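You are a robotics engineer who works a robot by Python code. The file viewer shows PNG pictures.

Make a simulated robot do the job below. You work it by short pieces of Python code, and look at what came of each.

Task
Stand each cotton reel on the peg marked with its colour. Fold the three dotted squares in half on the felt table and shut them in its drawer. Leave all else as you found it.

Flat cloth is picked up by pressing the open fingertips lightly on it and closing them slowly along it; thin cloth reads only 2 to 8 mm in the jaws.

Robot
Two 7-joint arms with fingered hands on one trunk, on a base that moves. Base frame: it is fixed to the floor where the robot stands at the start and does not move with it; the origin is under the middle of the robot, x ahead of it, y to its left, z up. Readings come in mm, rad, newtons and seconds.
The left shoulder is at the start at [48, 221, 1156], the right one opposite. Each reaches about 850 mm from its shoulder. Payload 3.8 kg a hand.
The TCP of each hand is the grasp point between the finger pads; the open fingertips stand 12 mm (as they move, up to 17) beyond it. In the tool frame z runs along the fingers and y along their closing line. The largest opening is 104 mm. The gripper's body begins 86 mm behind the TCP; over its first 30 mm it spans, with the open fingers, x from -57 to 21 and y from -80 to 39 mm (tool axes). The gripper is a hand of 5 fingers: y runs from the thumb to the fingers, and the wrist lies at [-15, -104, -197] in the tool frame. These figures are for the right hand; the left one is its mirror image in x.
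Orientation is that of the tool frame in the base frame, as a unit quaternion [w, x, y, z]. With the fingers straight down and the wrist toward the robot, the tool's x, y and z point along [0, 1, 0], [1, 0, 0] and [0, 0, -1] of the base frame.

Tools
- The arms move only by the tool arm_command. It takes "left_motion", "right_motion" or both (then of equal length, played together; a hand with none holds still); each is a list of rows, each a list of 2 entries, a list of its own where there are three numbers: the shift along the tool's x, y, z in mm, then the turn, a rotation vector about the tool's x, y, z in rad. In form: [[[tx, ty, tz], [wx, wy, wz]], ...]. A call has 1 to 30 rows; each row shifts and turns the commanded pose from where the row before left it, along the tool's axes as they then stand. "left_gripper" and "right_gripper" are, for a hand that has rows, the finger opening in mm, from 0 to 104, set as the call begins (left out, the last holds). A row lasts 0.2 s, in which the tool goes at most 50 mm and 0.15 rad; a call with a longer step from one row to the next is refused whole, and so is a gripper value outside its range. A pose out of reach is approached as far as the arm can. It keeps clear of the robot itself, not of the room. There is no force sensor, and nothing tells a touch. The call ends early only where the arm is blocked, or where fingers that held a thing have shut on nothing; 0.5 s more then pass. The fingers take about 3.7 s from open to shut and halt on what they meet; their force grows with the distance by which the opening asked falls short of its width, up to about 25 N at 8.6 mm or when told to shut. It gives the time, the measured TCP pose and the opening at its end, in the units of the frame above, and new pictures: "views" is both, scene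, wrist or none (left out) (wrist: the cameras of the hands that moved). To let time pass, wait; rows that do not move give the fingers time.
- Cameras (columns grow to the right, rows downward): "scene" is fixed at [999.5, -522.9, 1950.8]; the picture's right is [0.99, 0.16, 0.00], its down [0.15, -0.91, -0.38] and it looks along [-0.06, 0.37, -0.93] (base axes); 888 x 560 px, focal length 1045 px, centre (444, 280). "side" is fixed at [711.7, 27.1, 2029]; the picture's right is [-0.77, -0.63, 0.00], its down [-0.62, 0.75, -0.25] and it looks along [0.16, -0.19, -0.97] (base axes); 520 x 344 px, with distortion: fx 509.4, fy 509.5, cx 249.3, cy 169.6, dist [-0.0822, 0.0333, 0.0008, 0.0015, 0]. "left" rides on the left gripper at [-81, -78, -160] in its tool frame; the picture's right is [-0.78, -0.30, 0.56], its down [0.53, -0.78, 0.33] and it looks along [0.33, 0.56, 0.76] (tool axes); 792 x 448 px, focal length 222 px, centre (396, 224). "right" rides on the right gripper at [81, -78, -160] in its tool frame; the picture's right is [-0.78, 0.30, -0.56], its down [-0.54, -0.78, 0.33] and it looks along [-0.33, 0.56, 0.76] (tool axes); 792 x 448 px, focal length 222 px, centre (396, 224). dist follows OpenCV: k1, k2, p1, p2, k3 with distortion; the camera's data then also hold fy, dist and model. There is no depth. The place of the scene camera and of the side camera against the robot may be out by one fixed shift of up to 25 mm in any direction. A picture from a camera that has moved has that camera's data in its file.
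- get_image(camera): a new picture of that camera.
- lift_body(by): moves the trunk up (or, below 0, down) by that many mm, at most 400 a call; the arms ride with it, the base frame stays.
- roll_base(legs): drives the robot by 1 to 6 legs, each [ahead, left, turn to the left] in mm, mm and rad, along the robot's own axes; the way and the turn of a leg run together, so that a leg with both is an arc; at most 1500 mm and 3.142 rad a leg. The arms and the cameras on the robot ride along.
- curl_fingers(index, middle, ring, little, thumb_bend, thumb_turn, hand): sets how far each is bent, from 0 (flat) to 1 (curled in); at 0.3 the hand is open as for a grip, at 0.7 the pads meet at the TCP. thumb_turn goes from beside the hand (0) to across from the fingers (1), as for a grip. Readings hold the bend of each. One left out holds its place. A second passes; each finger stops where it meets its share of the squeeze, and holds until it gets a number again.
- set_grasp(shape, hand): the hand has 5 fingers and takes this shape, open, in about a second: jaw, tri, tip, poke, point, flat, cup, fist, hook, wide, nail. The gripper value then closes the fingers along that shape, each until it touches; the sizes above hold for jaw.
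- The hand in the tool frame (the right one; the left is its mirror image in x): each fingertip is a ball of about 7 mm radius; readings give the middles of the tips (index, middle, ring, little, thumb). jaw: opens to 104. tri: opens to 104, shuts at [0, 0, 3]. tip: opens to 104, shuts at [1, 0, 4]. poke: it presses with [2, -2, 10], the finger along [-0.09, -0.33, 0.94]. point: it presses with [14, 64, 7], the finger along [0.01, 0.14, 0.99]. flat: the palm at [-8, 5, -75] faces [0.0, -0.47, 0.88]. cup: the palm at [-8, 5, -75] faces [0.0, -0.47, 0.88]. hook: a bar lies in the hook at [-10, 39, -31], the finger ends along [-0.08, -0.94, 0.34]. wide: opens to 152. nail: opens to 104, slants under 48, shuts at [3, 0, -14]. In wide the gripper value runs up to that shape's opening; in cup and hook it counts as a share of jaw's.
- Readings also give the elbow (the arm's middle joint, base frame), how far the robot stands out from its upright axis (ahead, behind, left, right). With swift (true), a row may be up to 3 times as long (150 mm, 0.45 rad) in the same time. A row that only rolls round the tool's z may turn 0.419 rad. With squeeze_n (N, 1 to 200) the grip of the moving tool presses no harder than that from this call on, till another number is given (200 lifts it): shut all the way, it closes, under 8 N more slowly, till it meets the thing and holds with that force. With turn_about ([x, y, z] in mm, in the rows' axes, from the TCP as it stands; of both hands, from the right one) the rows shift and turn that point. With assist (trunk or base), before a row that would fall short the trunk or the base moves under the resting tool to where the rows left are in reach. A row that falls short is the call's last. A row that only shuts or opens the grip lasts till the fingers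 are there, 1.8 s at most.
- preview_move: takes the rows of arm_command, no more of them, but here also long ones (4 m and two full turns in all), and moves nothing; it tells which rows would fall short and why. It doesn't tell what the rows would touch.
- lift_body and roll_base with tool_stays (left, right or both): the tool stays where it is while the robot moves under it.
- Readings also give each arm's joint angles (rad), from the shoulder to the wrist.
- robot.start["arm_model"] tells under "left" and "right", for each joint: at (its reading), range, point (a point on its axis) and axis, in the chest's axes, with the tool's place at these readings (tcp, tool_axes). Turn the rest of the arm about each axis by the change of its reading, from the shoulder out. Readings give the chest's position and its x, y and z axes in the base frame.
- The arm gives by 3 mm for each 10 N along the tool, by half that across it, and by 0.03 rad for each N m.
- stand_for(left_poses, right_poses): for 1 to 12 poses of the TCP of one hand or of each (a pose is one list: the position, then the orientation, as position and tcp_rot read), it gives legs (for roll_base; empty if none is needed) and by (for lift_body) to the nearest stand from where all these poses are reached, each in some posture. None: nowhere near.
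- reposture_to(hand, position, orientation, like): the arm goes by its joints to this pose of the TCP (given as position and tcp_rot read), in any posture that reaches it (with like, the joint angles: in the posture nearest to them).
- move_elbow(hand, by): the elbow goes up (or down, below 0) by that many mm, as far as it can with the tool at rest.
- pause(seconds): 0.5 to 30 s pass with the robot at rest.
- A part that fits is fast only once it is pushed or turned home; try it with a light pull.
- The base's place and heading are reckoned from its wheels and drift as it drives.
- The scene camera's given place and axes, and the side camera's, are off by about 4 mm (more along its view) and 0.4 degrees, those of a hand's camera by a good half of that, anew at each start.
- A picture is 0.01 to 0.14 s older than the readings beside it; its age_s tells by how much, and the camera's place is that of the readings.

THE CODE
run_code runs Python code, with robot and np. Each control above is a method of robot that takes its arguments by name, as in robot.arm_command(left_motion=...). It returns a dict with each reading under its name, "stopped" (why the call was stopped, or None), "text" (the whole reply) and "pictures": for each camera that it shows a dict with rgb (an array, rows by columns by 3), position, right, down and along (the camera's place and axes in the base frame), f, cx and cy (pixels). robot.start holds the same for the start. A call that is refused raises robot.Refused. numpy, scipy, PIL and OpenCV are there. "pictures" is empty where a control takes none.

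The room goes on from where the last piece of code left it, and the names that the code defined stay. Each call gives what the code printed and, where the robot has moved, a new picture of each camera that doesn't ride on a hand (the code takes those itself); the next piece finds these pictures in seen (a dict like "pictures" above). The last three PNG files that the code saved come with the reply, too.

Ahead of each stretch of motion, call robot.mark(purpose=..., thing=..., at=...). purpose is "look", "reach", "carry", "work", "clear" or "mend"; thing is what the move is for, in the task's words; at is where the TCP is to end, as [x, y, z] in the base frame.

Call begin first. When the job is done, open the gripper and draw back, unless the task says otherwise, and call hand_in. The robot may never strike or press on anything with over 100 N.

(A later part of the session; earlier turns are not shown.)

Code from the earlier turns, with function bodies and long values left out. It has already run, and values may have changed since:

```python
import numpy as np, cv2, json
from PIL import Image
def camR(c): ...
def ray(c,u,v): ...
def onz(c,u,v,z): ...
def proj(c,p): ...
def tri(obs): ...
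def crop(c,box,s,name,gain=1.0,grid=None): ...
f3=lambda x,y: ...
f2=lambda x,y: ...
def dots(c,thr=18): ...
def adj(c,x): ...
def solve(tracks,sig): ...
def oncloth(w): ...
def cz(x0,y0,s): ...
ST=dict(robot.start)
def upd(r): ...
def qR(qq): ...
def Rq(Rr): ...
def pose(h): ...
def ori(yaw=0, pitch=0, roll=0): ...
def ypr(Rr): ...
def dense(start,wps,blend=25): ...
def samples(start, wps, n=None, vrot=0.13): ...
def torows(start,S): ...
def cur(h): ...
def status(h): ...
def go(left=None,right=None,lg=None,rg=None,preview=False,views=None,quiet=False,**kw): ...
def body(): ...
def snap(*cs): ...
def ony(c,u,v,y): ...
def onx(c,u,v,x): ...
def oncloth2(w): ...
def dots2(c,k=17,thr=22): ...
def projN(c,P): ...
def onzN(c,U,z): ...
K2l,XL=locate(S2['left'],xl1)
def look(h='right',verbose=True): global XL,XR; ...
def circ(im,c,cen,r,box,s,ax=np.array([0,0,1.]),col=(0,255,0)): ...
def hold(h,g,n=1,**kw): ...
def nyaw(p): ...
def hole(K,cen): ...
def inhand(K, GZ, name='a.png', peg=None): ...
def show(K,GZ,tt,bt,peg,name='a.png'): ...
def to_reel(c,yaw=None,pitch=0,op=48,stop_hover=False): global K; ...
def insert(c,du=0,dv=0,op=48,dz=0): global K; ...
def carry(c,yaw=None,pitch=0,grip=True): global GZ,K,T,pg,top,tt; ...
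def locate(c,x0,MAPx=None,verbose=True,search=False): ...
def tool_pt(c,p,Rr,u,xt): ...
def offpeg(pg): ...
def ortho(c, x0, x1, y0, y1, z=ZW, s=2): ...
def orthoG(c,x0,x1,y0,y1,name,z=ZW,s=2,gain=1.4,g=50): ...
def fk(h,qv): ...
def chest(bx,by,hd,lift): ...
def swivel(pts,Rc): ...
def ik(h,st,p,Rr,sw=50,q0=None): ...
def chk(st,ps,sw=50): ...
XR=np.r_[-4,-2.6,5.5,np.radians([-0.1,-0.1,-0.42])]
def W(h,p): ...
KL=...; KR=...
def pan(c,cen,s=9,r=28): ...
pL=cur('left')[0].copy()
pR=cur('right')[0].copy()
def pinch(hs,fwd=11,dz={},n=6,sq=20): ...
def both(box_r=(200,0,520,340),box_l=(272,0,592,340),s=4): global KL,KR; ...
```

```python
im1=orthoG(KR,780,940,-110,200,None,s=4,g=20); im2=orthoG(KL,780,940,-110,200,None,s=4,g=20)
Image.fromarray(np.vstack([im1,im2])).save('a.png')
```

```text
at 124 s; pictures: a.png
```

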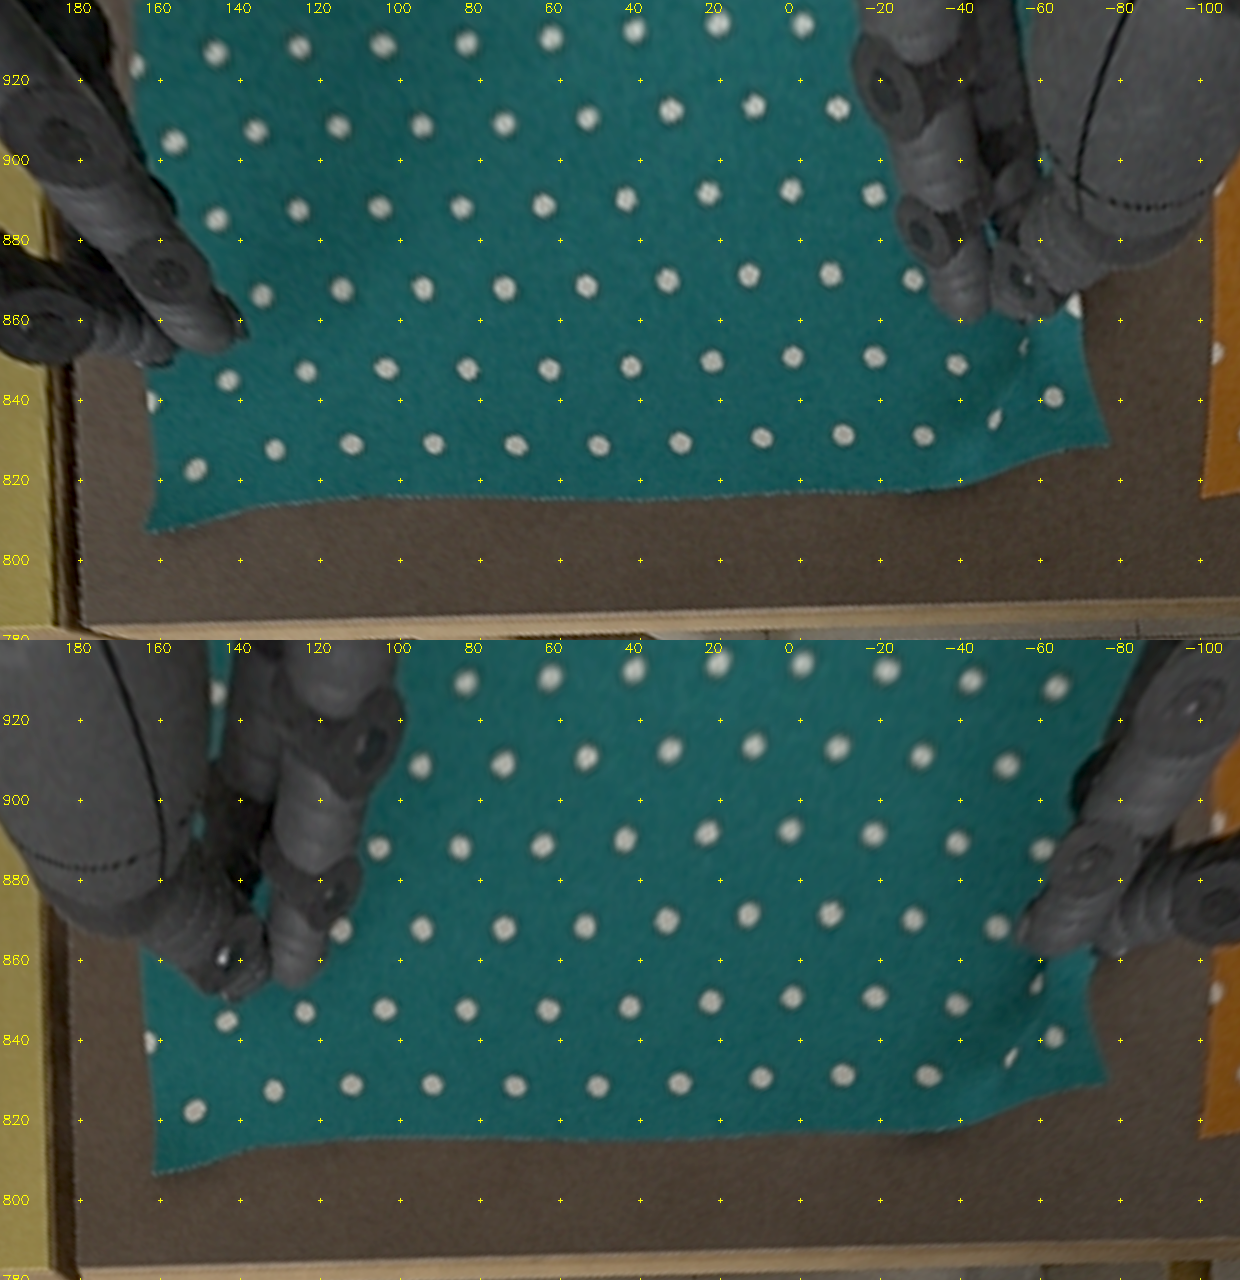

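```python
TIP={'right':np.array([-3,-0.6,0]),'left':np.array([-1.7,3.7,0])}
robot.mark(purpose='mend',thing='teal dotted square',at=[863,-51,769])
tl=np.array([843,134,0.])-TIP['left']; tr_=np.array([863,-51,0.])-TIP['right']
go(left=[(tl+[0,0,782],ori(-35),1.6)],right=[(tr_+[0,0,782],ori(35),1.8)],lg=52,rg=52,quiet=True)
go(left=[(tl+[0,0,767],None,6)],right=[(tr_+[0,0,768.5],None,6)])
print(ST['left_fingertips'],ST['right_fingertips'])
go(left=[(cur('left')[0]+cur('left')[1].apply([0,6,0]),None,1.3)],right=[(cur('right')[0]+cur('right')[1].apply([0,6,0]),None,1.3)],lg=24,rg=24)
print(ST['left_fingertips'],ST['right_fingertips'])
both(s=3)
```

```text
left: [844.2 130.5 770.5] ypr [-34.8  -0.    0.2] gap 52.2 elbow [467.9 289.  862.9] q [0.038, 0.569, 0.021, 2.206, 0.785, -1.344, -0.257] err [-0.5  0.2  3.5]
right: [865.9 -50.2 773. ] ypr [34.8  0.2  0.2] gap 51.7 elbow [ 639.1 -403.2  885. ] q [0.752, 0.407, -0.986, 1.974, 0.414, -1.332, 0.52] err [-0.1  0.2  4.5]
[[-9.0, 33.4, 4.1], [7.7, 31.8, 3.1], [25.5, -6.3, -54.6], [36.7, -8.0, -62.6], [0.0, -35.4, 2.9]] [[8.6, 32.5, 3.6], [-9.2, 33.2, 3.0], [-25.2, -6.9, -55.1], [-35.7, -8.3, -61.8], [-1.5, -33.8, 2.4]]
left: [849.8 126.3 769.2] ypr [-34.8   0.2  -0.1] gap 15.2 elbow [473.  286.9 861.1] q [0.059, 0.562, 0.002, 2.192, 0.777, -1.342, -0.251] err [ 0.2 -0.6  2.2]
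right: [872.  -46.  771.7] ypr [34.8  0.6  0.3] gap 14.4 elbow [ 641.  -400.1  884.9] q [0.759, 0.393, -0.988, 1.951, 0.41, -1.316, 0.517] err [1.1 1.  3.2]
[[-8.0, 11.5, 2.3], [8.9, 7.8, 1.3], [23.6, -6.6, -60.7], [35.4, -8.0, -67.4], [-2.2, -4.8, -1.2]] [[7.8, 10.6, 3.0], [-9.0, 8.3, 0.8], [-24.0, -6.6, -62.8], [-36.1, -6.9, -67.9], [0.7, -5.8, -0.8]]
at 129 s; pictures: scene, side, a.png, b.png
```

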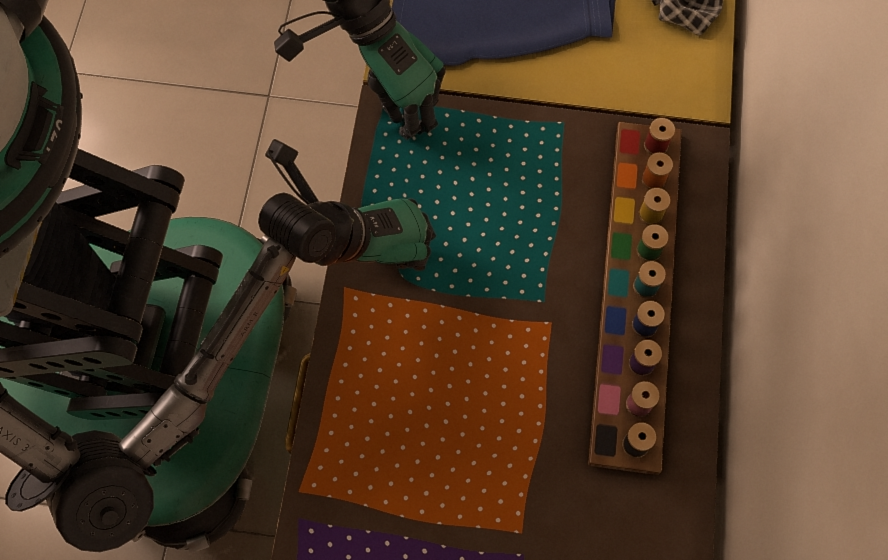

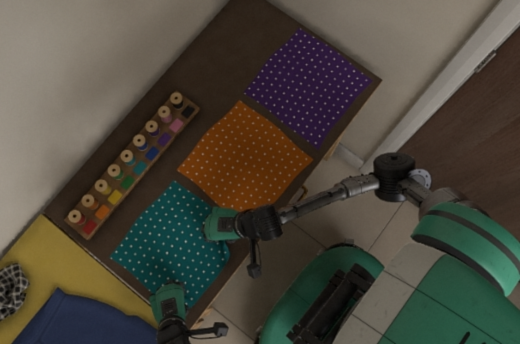

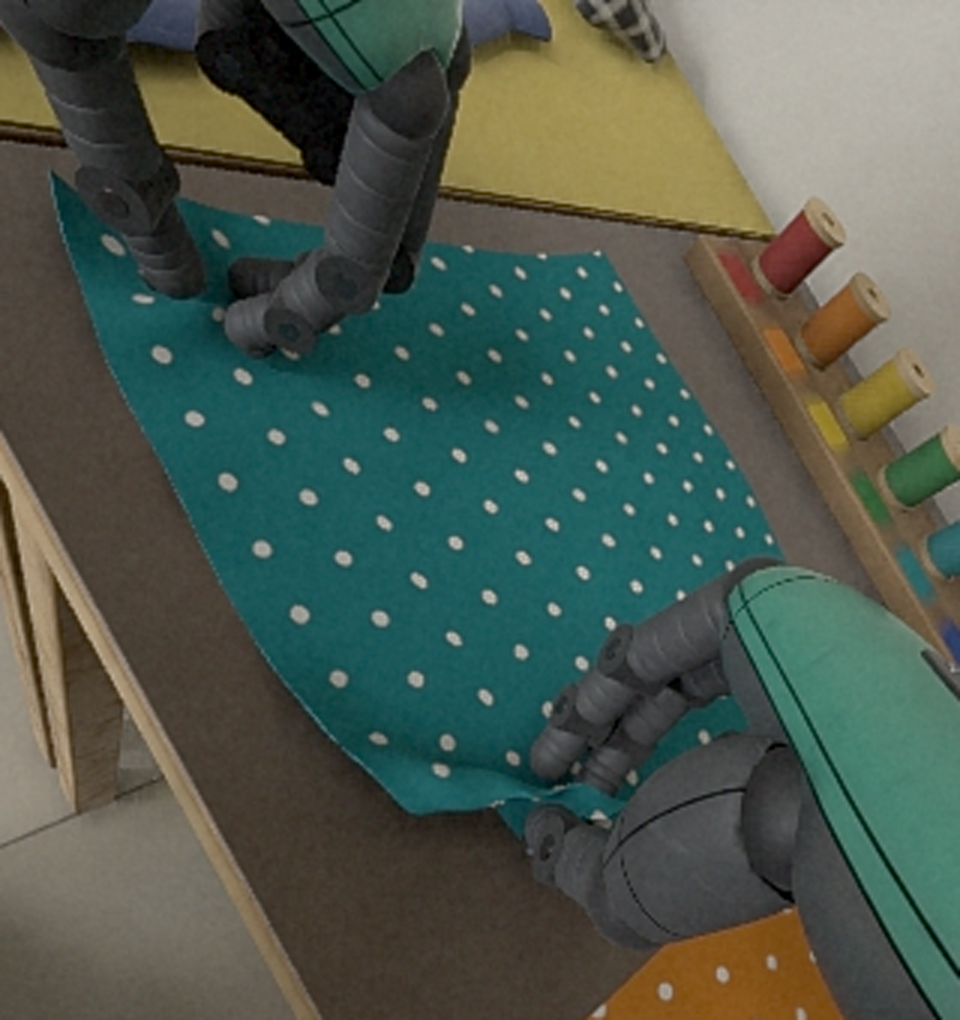

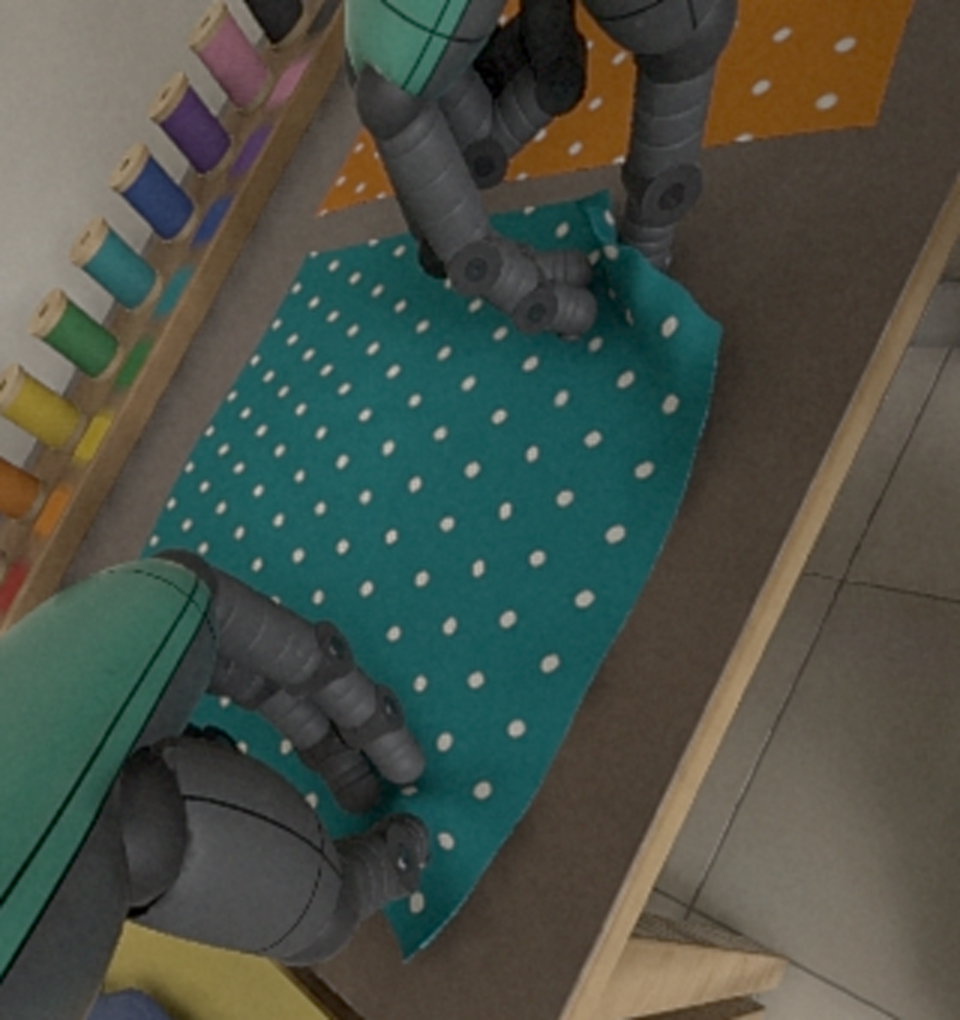

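```python
hold('right',0,squeeze_n=20)
p0=cur('left')[0]; tl=np.array([845,143,0.])-TIP['left']
go(left=[(p0+[0,0,14],None,14)],quiet=True)
go(left=[(tl+[0,0,783],ori(-3),3)],lg=52)
print(ST['right_finger_gap'],ST['right_fingertips'])
both(s=3)
orthoG(KR,780,940,-110,200,'c.png',s=4,g=20);
```

```text
grip right 6.7 None [[7.8, 8.2, 3.0], [-9.7, 5.0, 2.6], [-24.6, -6.4, -62.6], [-35.9, -5.7, -68.5], [-0.2, -3.9, 0.2]] t 130.3
left: [846.2 139.2 783. ] ypr [-2.9 -0.2 -0.3] gap 49.8 elbow [459.1 252.  843.1] q [0.014, 0.429, -0.026, 2.334, 0.305, -1.464, 0.269] err [-0.5 -0.1  0. ]
2.2 [[10.4, 7.3, 3.9], [-8.7, 4.7, 2.0], [-25.2, -4.7, -65.1], [-36.8, -6.7, -71.6], [0.9, -4.9, 0.7]]
at 133 s; pictures: scene, side, a.png, b.png, c.png
```

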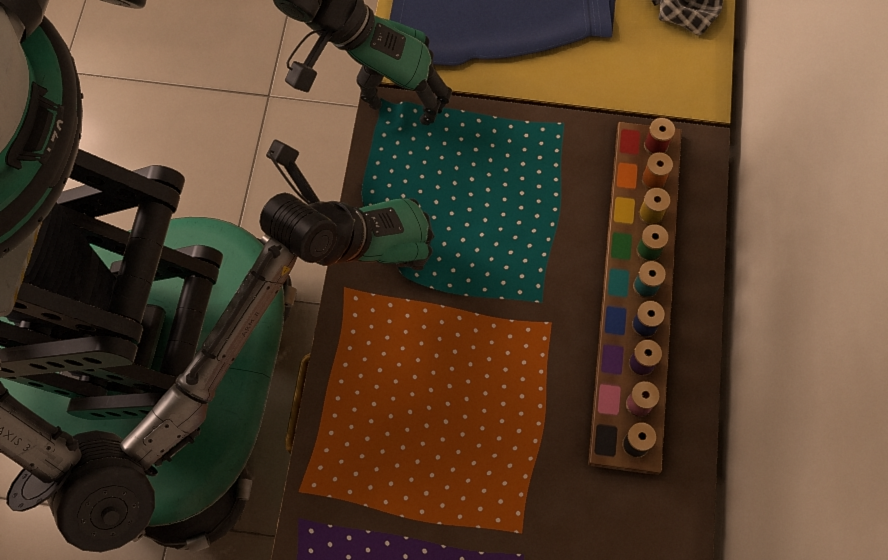

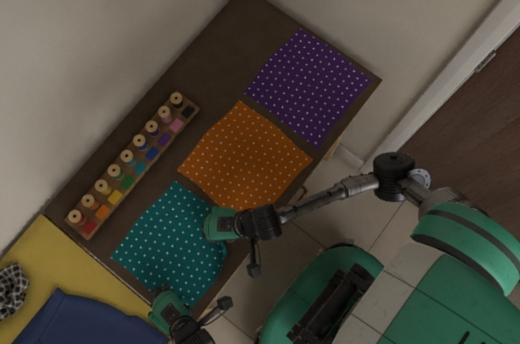

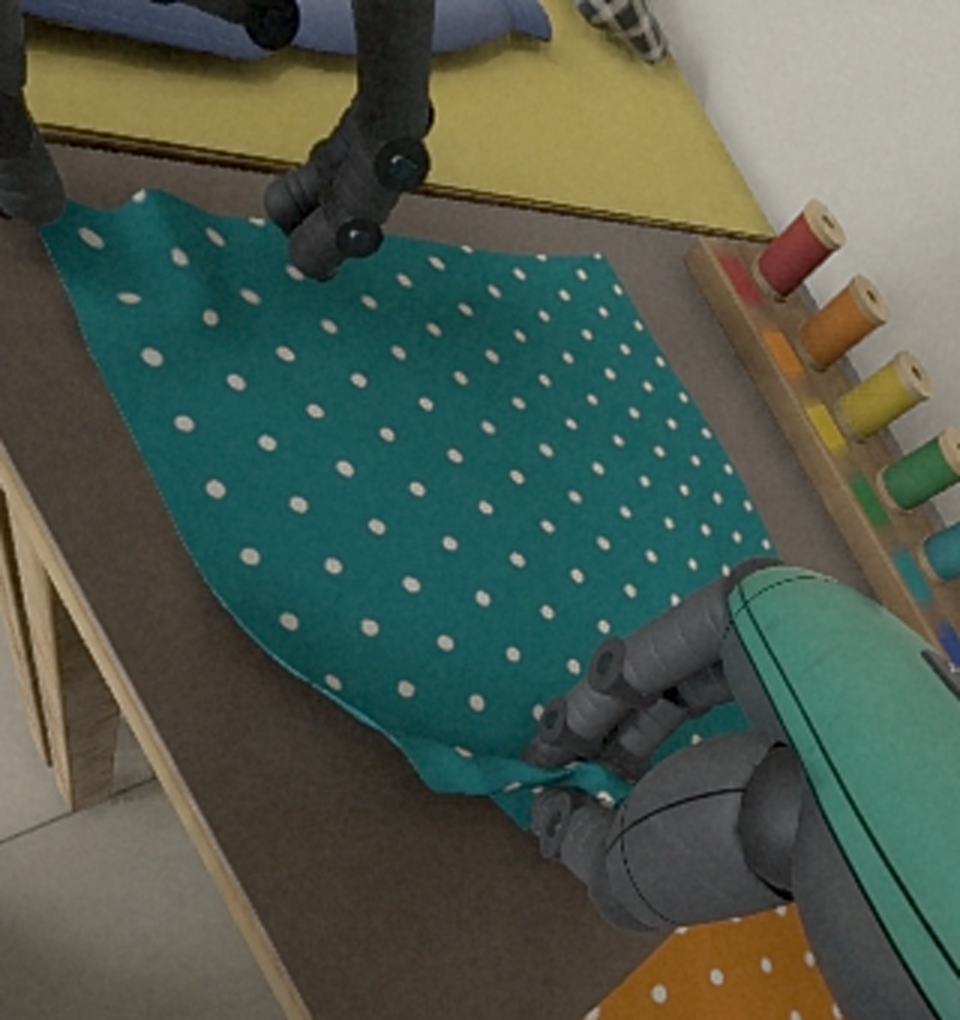

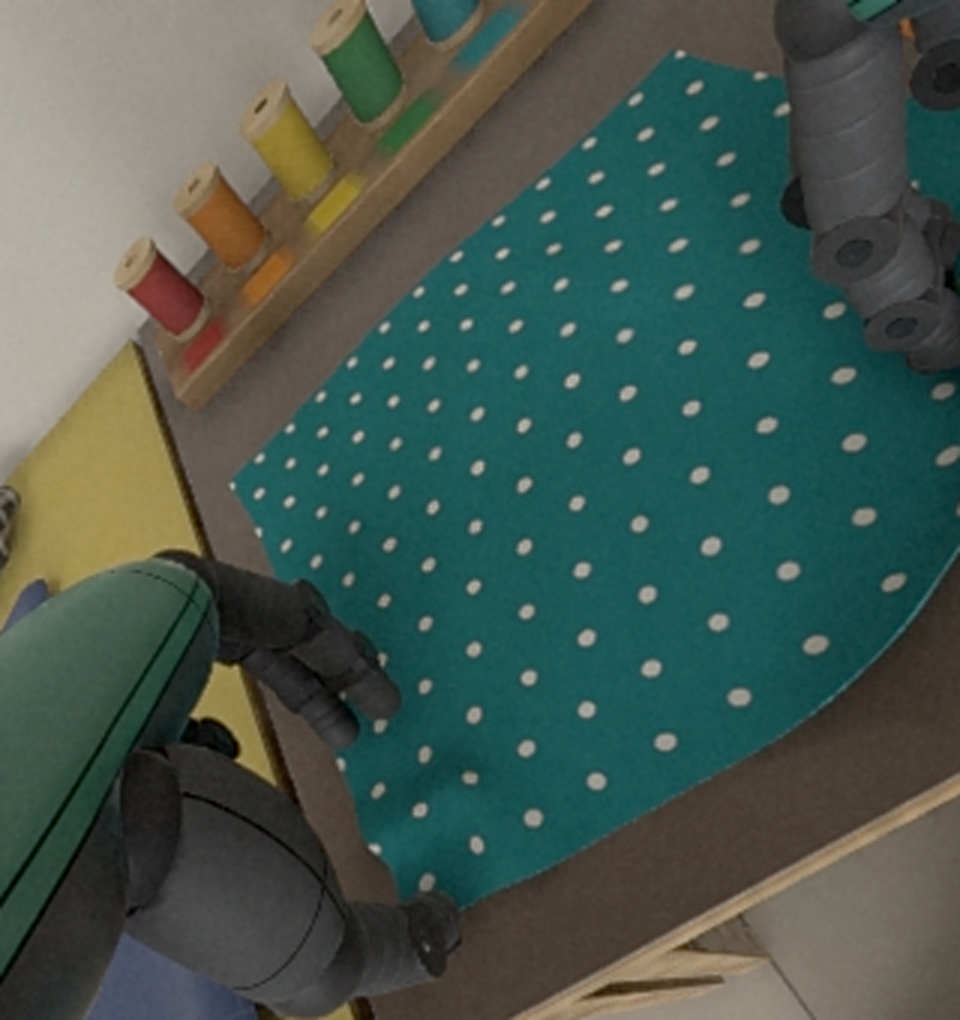

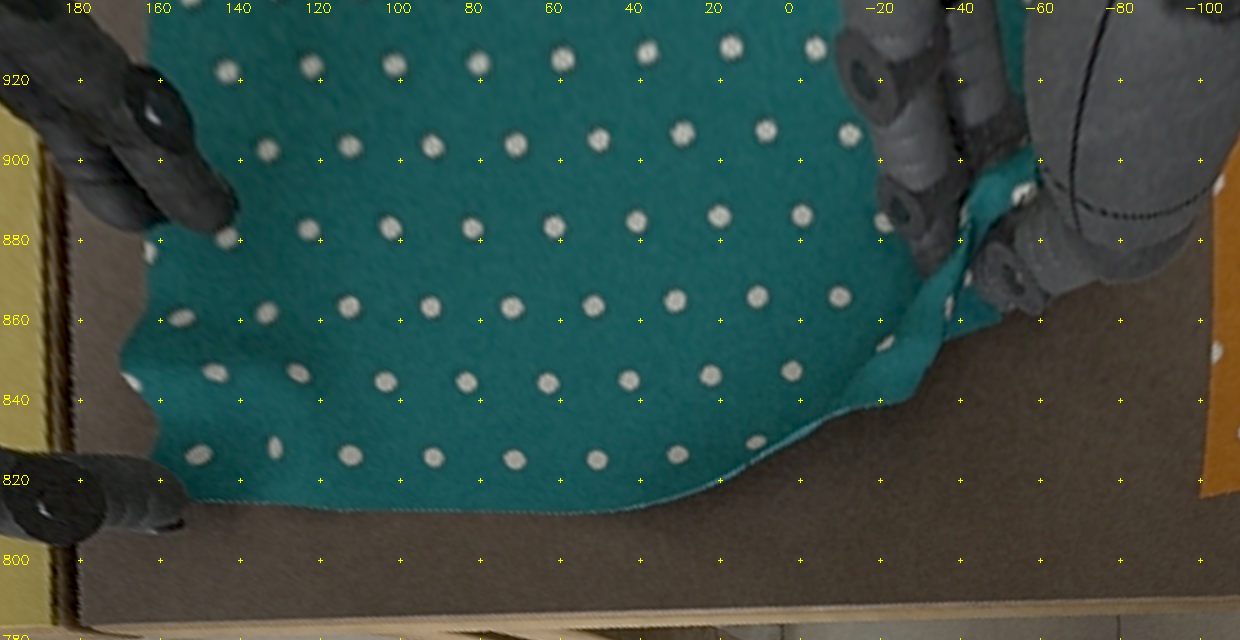

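```python
tl=np.array([853.5,144,0.])-TIP['left']
go(left=[(tl+[0,0,778],None,8),(tl+[0,0,767],None,6)])
pinch(['left'],fwd=10,n=9)
both(s=3)
```

```text
left: [854.7 139.7 771.3] ypr [-3.1  0.1 -0.2] gap 50.4 elbow [460.  250.  843.1] q [0.023, 0.426, -0.042, 2.285, 0.297, -1.419, 0.258] err [-0.5 -0.6  4.3]
left: [864.  137.7 770.4] ypr [-3.2  0.  -0.3] gap 1.8 elbow [470.  249.1 841.1] q [0.059, 0.421, -0.056, 2.251, 0.298, -1.421, 0.257] err [-1.2 -2.1  3.4] [[-7.3, 0.7, 3.5], [10.0, 5.3, 0.8], [25.0, -5.5, -66.0], [37.2, -6.7, -71.4], [3.3, -4.9, 0.5]]
None
at 137 s; pictures: scene, side, a.png, b.png
```

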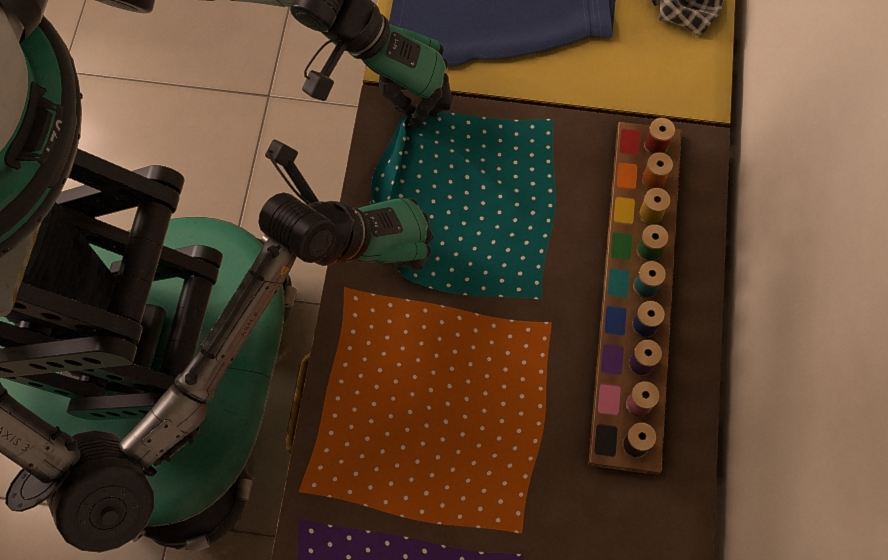

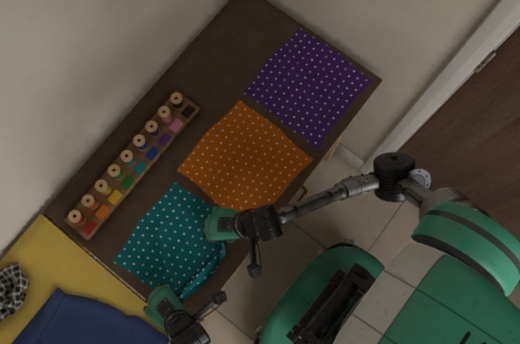

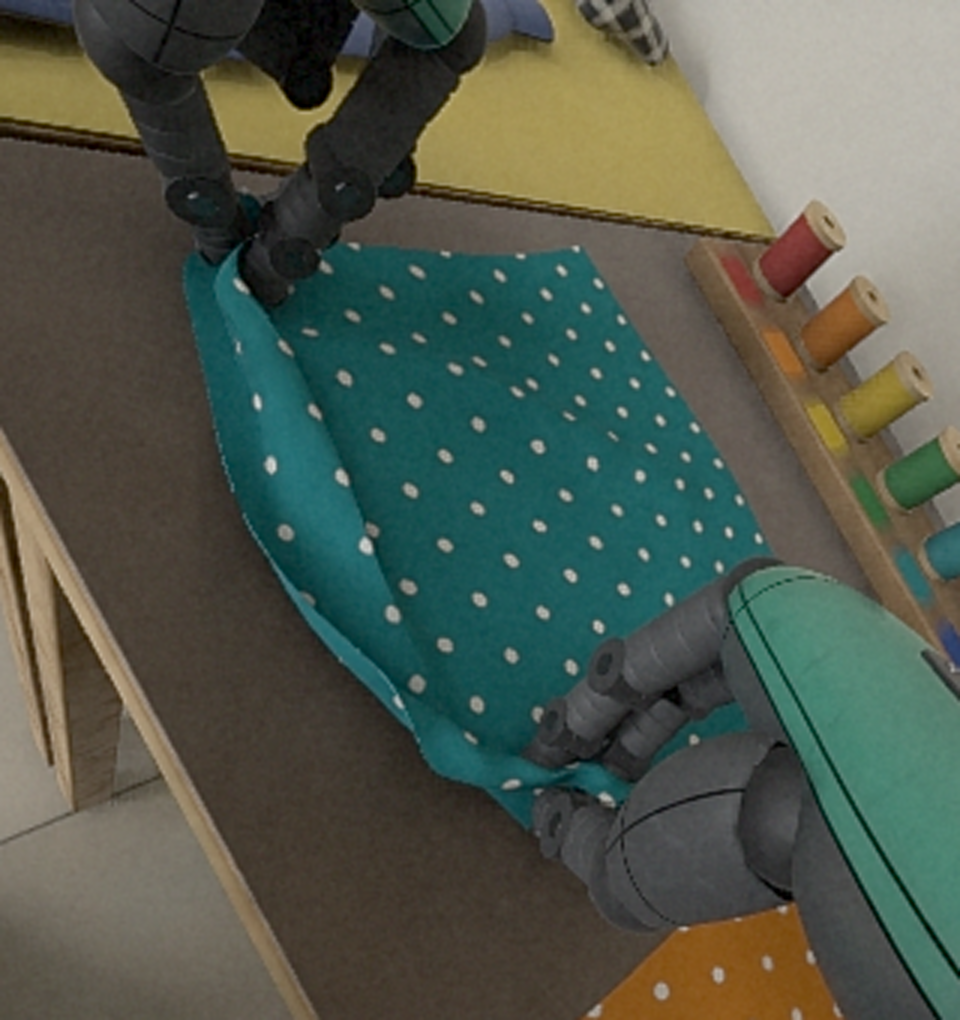

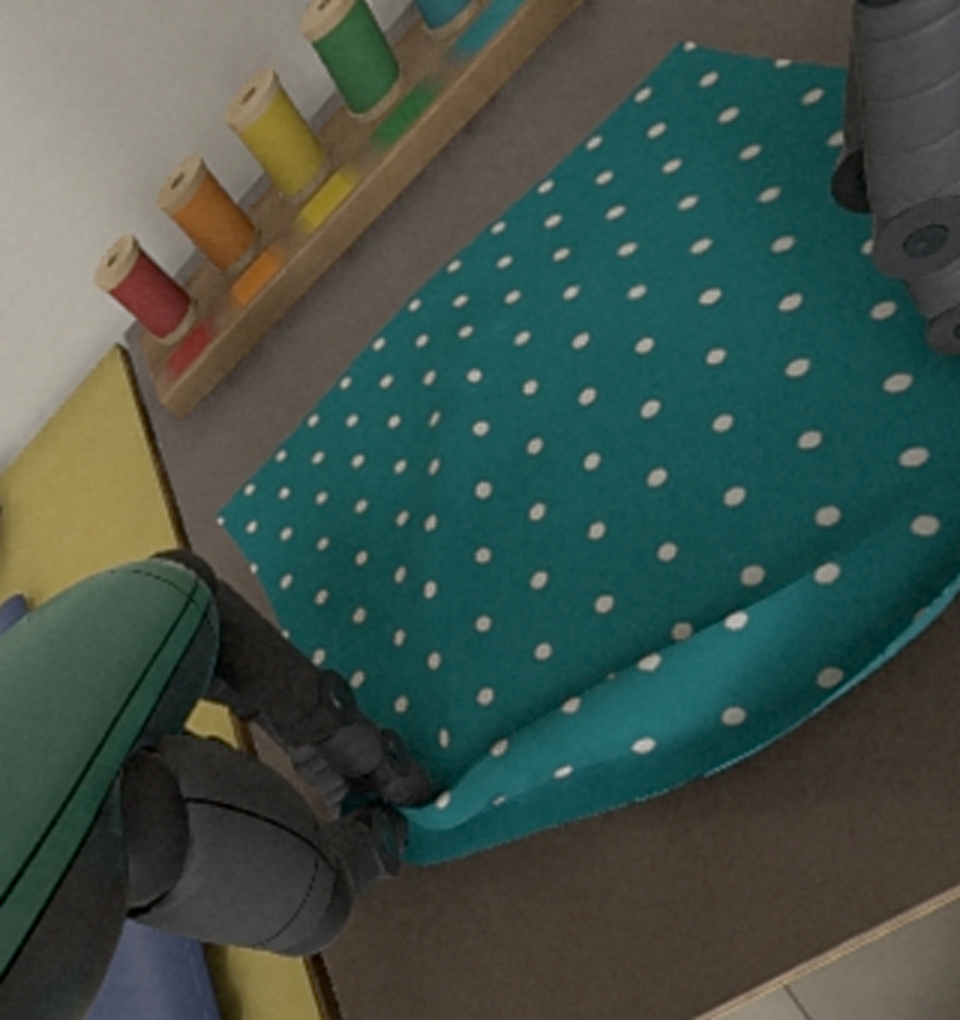

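```python
robot.mark(purpose='mend',thing='teal dotted square',at=[926,-52,769])
w={h:[(cur(h)[0]+cur(h)[1].apply([0,-17,0])+[0,0,1.5],None,2)] for h in('left','right')}
go(**w,lg=52,rg=52)
go(left=[(cur('left')[0]+[0,0,16],None,14),(cur('left')[0]+[25,0,22],None,25)],right=[(cur('right')[0]+[0,0,16],None,14),(cur('right')[0]+[25,0,22],ori(28),25)])
both(s=3)
im1=orthoG(KR,780,1090,-110,200,None,s=2.5,g=20); im2=orthoG(KL,780,1090,-110,200,None,s=2.5,g=20)
Image.fromarray(np.hstack([im1,im2])).save('c.png')
```

```text
left: [847.4 140.9 771. ] ypr [-3.   0.  -0.2] gap 50.2 elbow [453.1 252.2 843.1] q [-0.005, 0.428, -0.03, 2.309, 0.297, -1.417, 0.26] err [-0.8  0.2  2.5]
right: [857.3 -56.6 773.1] ypr [35.2  0.5  0. ] gap 50.9 elbow [ 632.9 -411.9  884. ] q [0.731, 0.436, -0.984, 2.019, 0.407, -1.332, 0.522] err [0.3 0.1 3.1]
left: [872.7 140.2 791. ] ypr [-3.1 -0.2 -0.1] gap 52.6 elbow [488.  246.9 841. ] q [0.127, 0.414, -0.049, 2.255, 0.316, -1.496, 0.248] err [-0.5 -0.5  0.5]
right: [882.2 -56.9 791.7] ypr [28.2  0.1  0.1] gap 51.4 elbow [ 646.9 -394.1  887.1] q [0.777, 0.372, -0.953, 1.97, 0.37, -1.419, 0.6] err [ 0.2 -0.2 -0.3]
at 141 s; pictures: scene, side, a.png, b.png, c.png
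```

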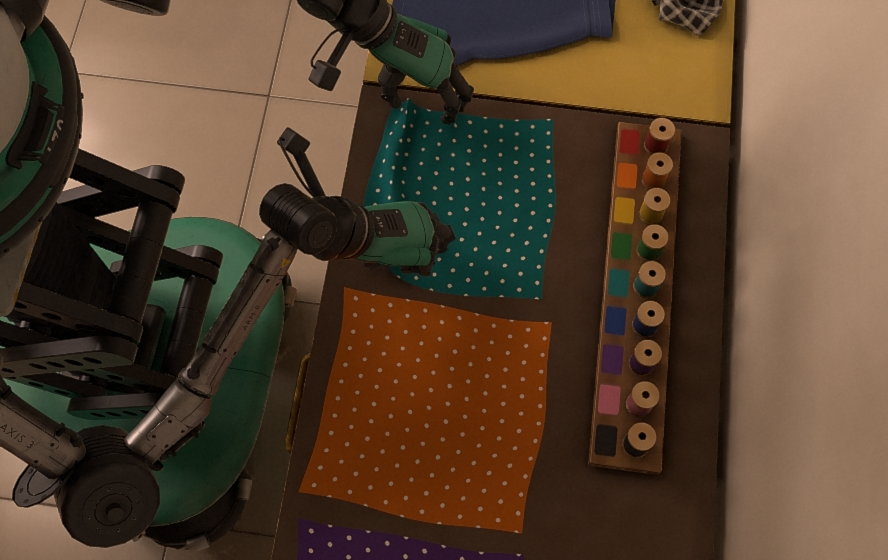

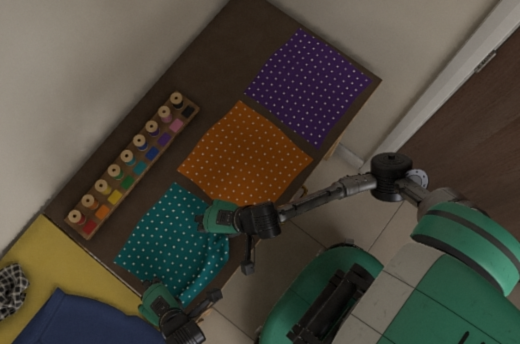

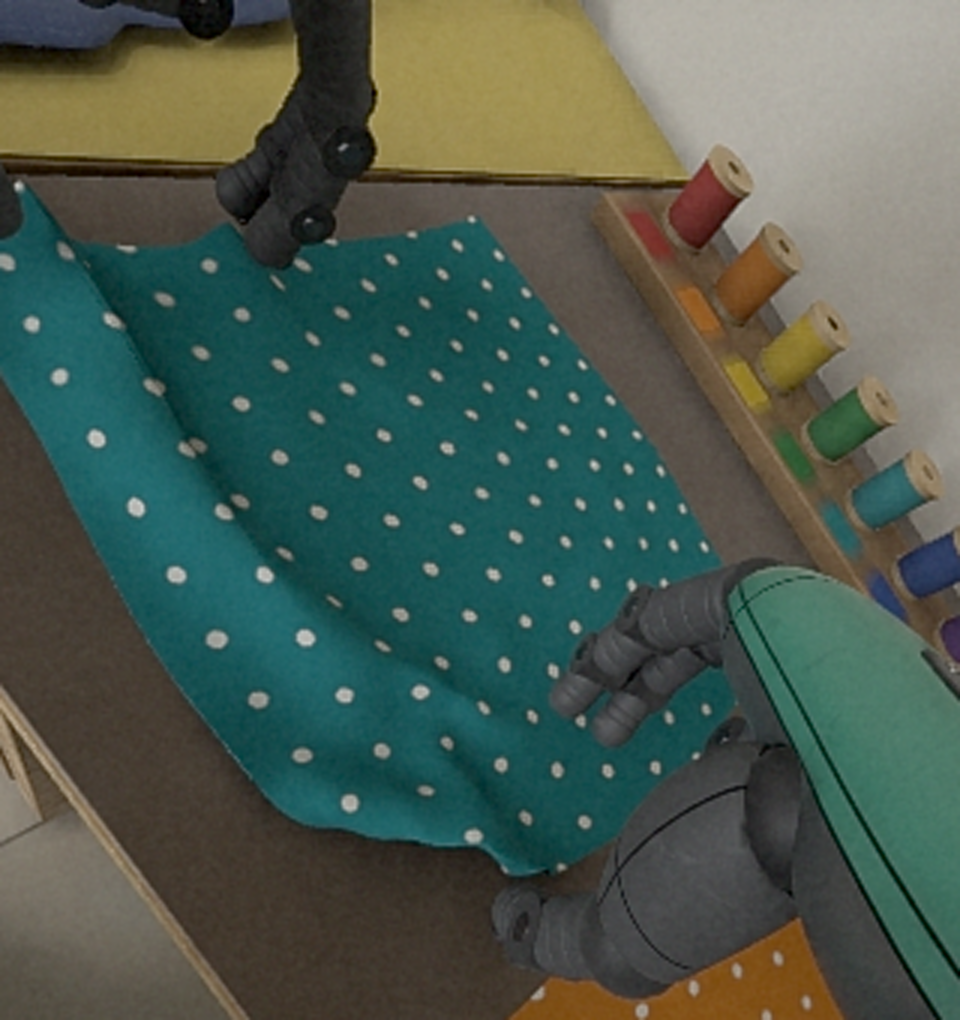

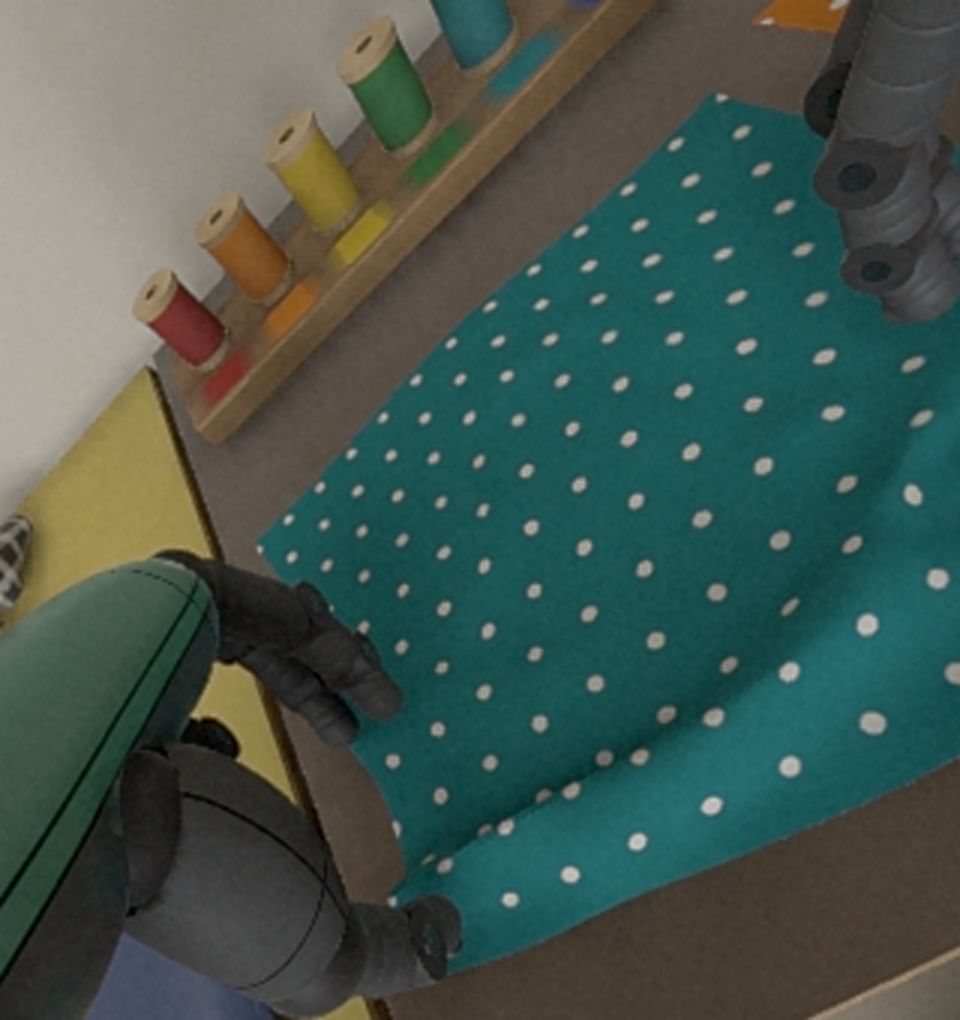

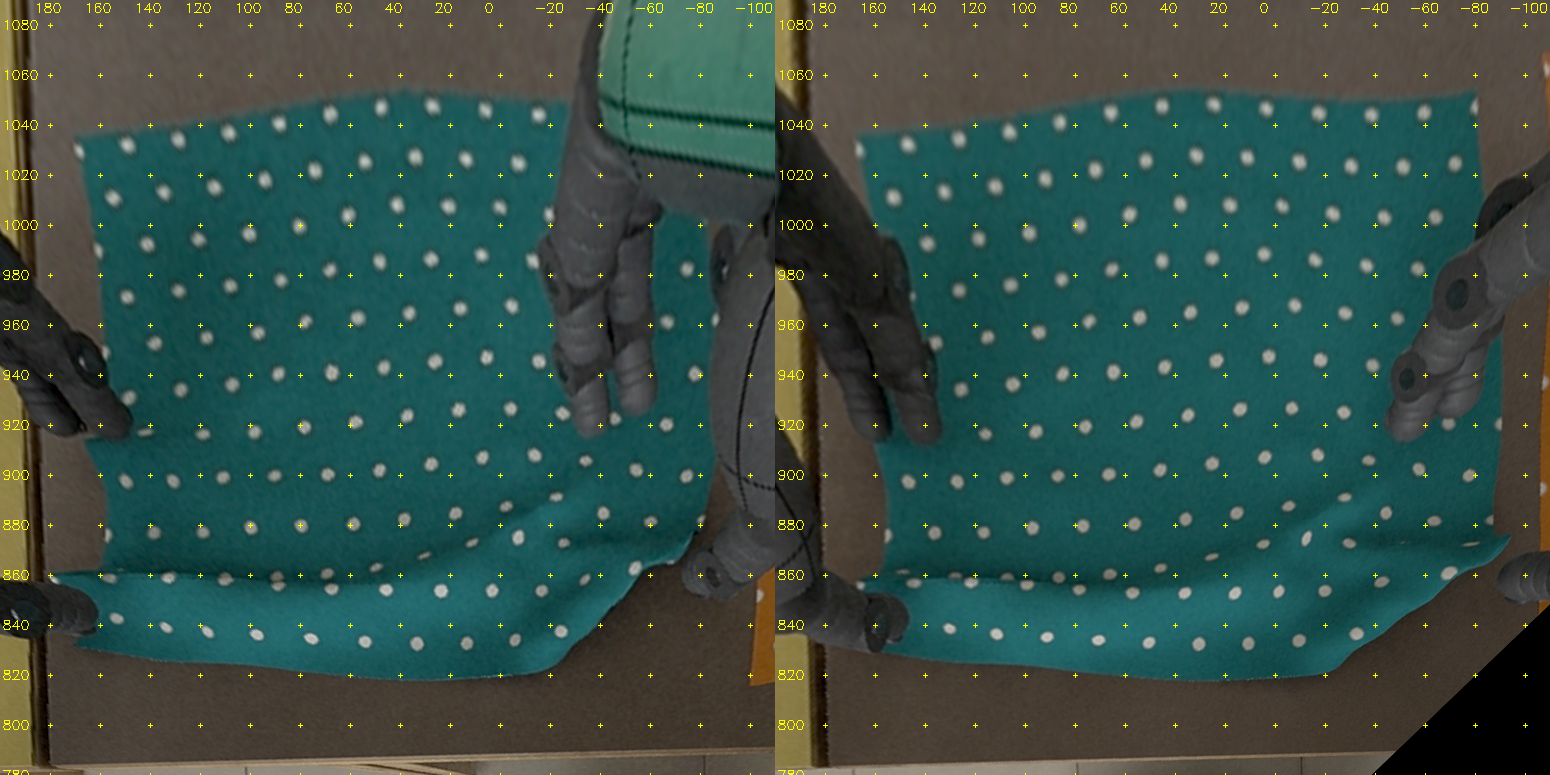

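```python
robot.mark(purpose='reach',thing='teal dotted square',at=[927,-61,769])
tl=np.array([915,136,0.])-TIP['left']; tr_=np.array([927,-61,0.])-TIP['right']
wl=[(cur('left')[0]+[6,0,14],None,14),(tl+[-5,0,800],ori(-5),25),(tl+[0,0,780],None,14),(tl+[0,0,767],None,7)]
wr=[(cur('right')[0]+[6,0,14],None,14),(tr_+[-5,0,800],ori(20),25),(tr_+[0,0,780],None,14),(tr_+[0,0,768.5],None,7)]
r=go(left=wl,right=wr,preview=True)
if 'every row is in reach' in r['text']:
    go(left=wl,right=wr)
    robot.mark(purpose='work',thing='teal dotted square',at=[927,-61,769])
    r=upd(robot.arm_command(left_motion=[[[0,0,0],[0,0,0]]]*2,right_motion=[[[0,0,0],[0,0,0]]]*2,left_gripper=0,right_gripper=0,squeeze_n=20))
    for h in('left','right'): print(status(h),ST[h+'_fingertips'])
    both(s=3)
    im1=orthoG(KR,780,1090,-110,200,None,s=2.5,g=20); im2=orthoG(KL,780,1090,-110,200,None,s=2.5,g=20)
    Image.fromarray(np.hstack([im1,im2])).save('c.png')
```

```text
6 rows; every row is in reach
left fingertips at the last pose, as now bent (base frame): [[948.0, 120.0, 763.0], [949.0, 138.0, 763.0], [911.0, 158.0, 822.0], [911.0, 170.0, 829.0], [882.0, 135.0, 764.0]]
right fingertips at the last pose, as now bent (base frame): [[958.0, -41.0, 764.0], [964.0, -58.0, 764.0], [932.0, -87.0, 824.0], [934.0, -97.0, 830.0], [898.0, -72.0, 765.0]]
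left: [915.7 132.  771.3] ypr [-4.9  0.1 -0.1] gap 52.6 elbow [521.2 239.  841.9] q [0.25, 0.391, -0.122, 2.066, 0.309, -1.412, 0.208] err [-1.  -0.3  4.3]
right: [929.8 -60.3 773.2] ypr [20.2  0.3  0.1] gap 51.5 elbow [ 656.  -373.9  889. ] q [0.806, 0.297, -0.934, 1.777, 0.304, -1.368, 0.651] err [-0.2  0.1  4.7]
left: [914.8 132.  769.1] ypr [-4.9  0.  -0.2] gap 5.4 elbow [519.9 238.8 840.8] q [0.244, 0.391, -0.12, 2.068, 0.311, -1.41, 0.208] [[-8.1, 14.4, 1.8], [9.4, -12.7, -2.9], [25.6, -6.5, -63.1], [36.1, -6.7, -68.2], [-4.3, 1.9, -1.9]]
right: [930.9 -60.  773.3] ypr [20.1  0.6  0.1] gap 0.0 elbow [ 656.1 -374.2  887.9] q [0.805, 0.3, -0.932, 1.782, 0.3, -1.363, 0.654] [[9.0, 8.5, 4.6], [-10.2, -7.7, -1.7], [-25.5, -5.0, -66.2], [-36.2, -5.2, -71.6], [2.0, 1.9, -2.3]]
at 146 s; pictures: scene, side, a.png, b.png, c.png
```

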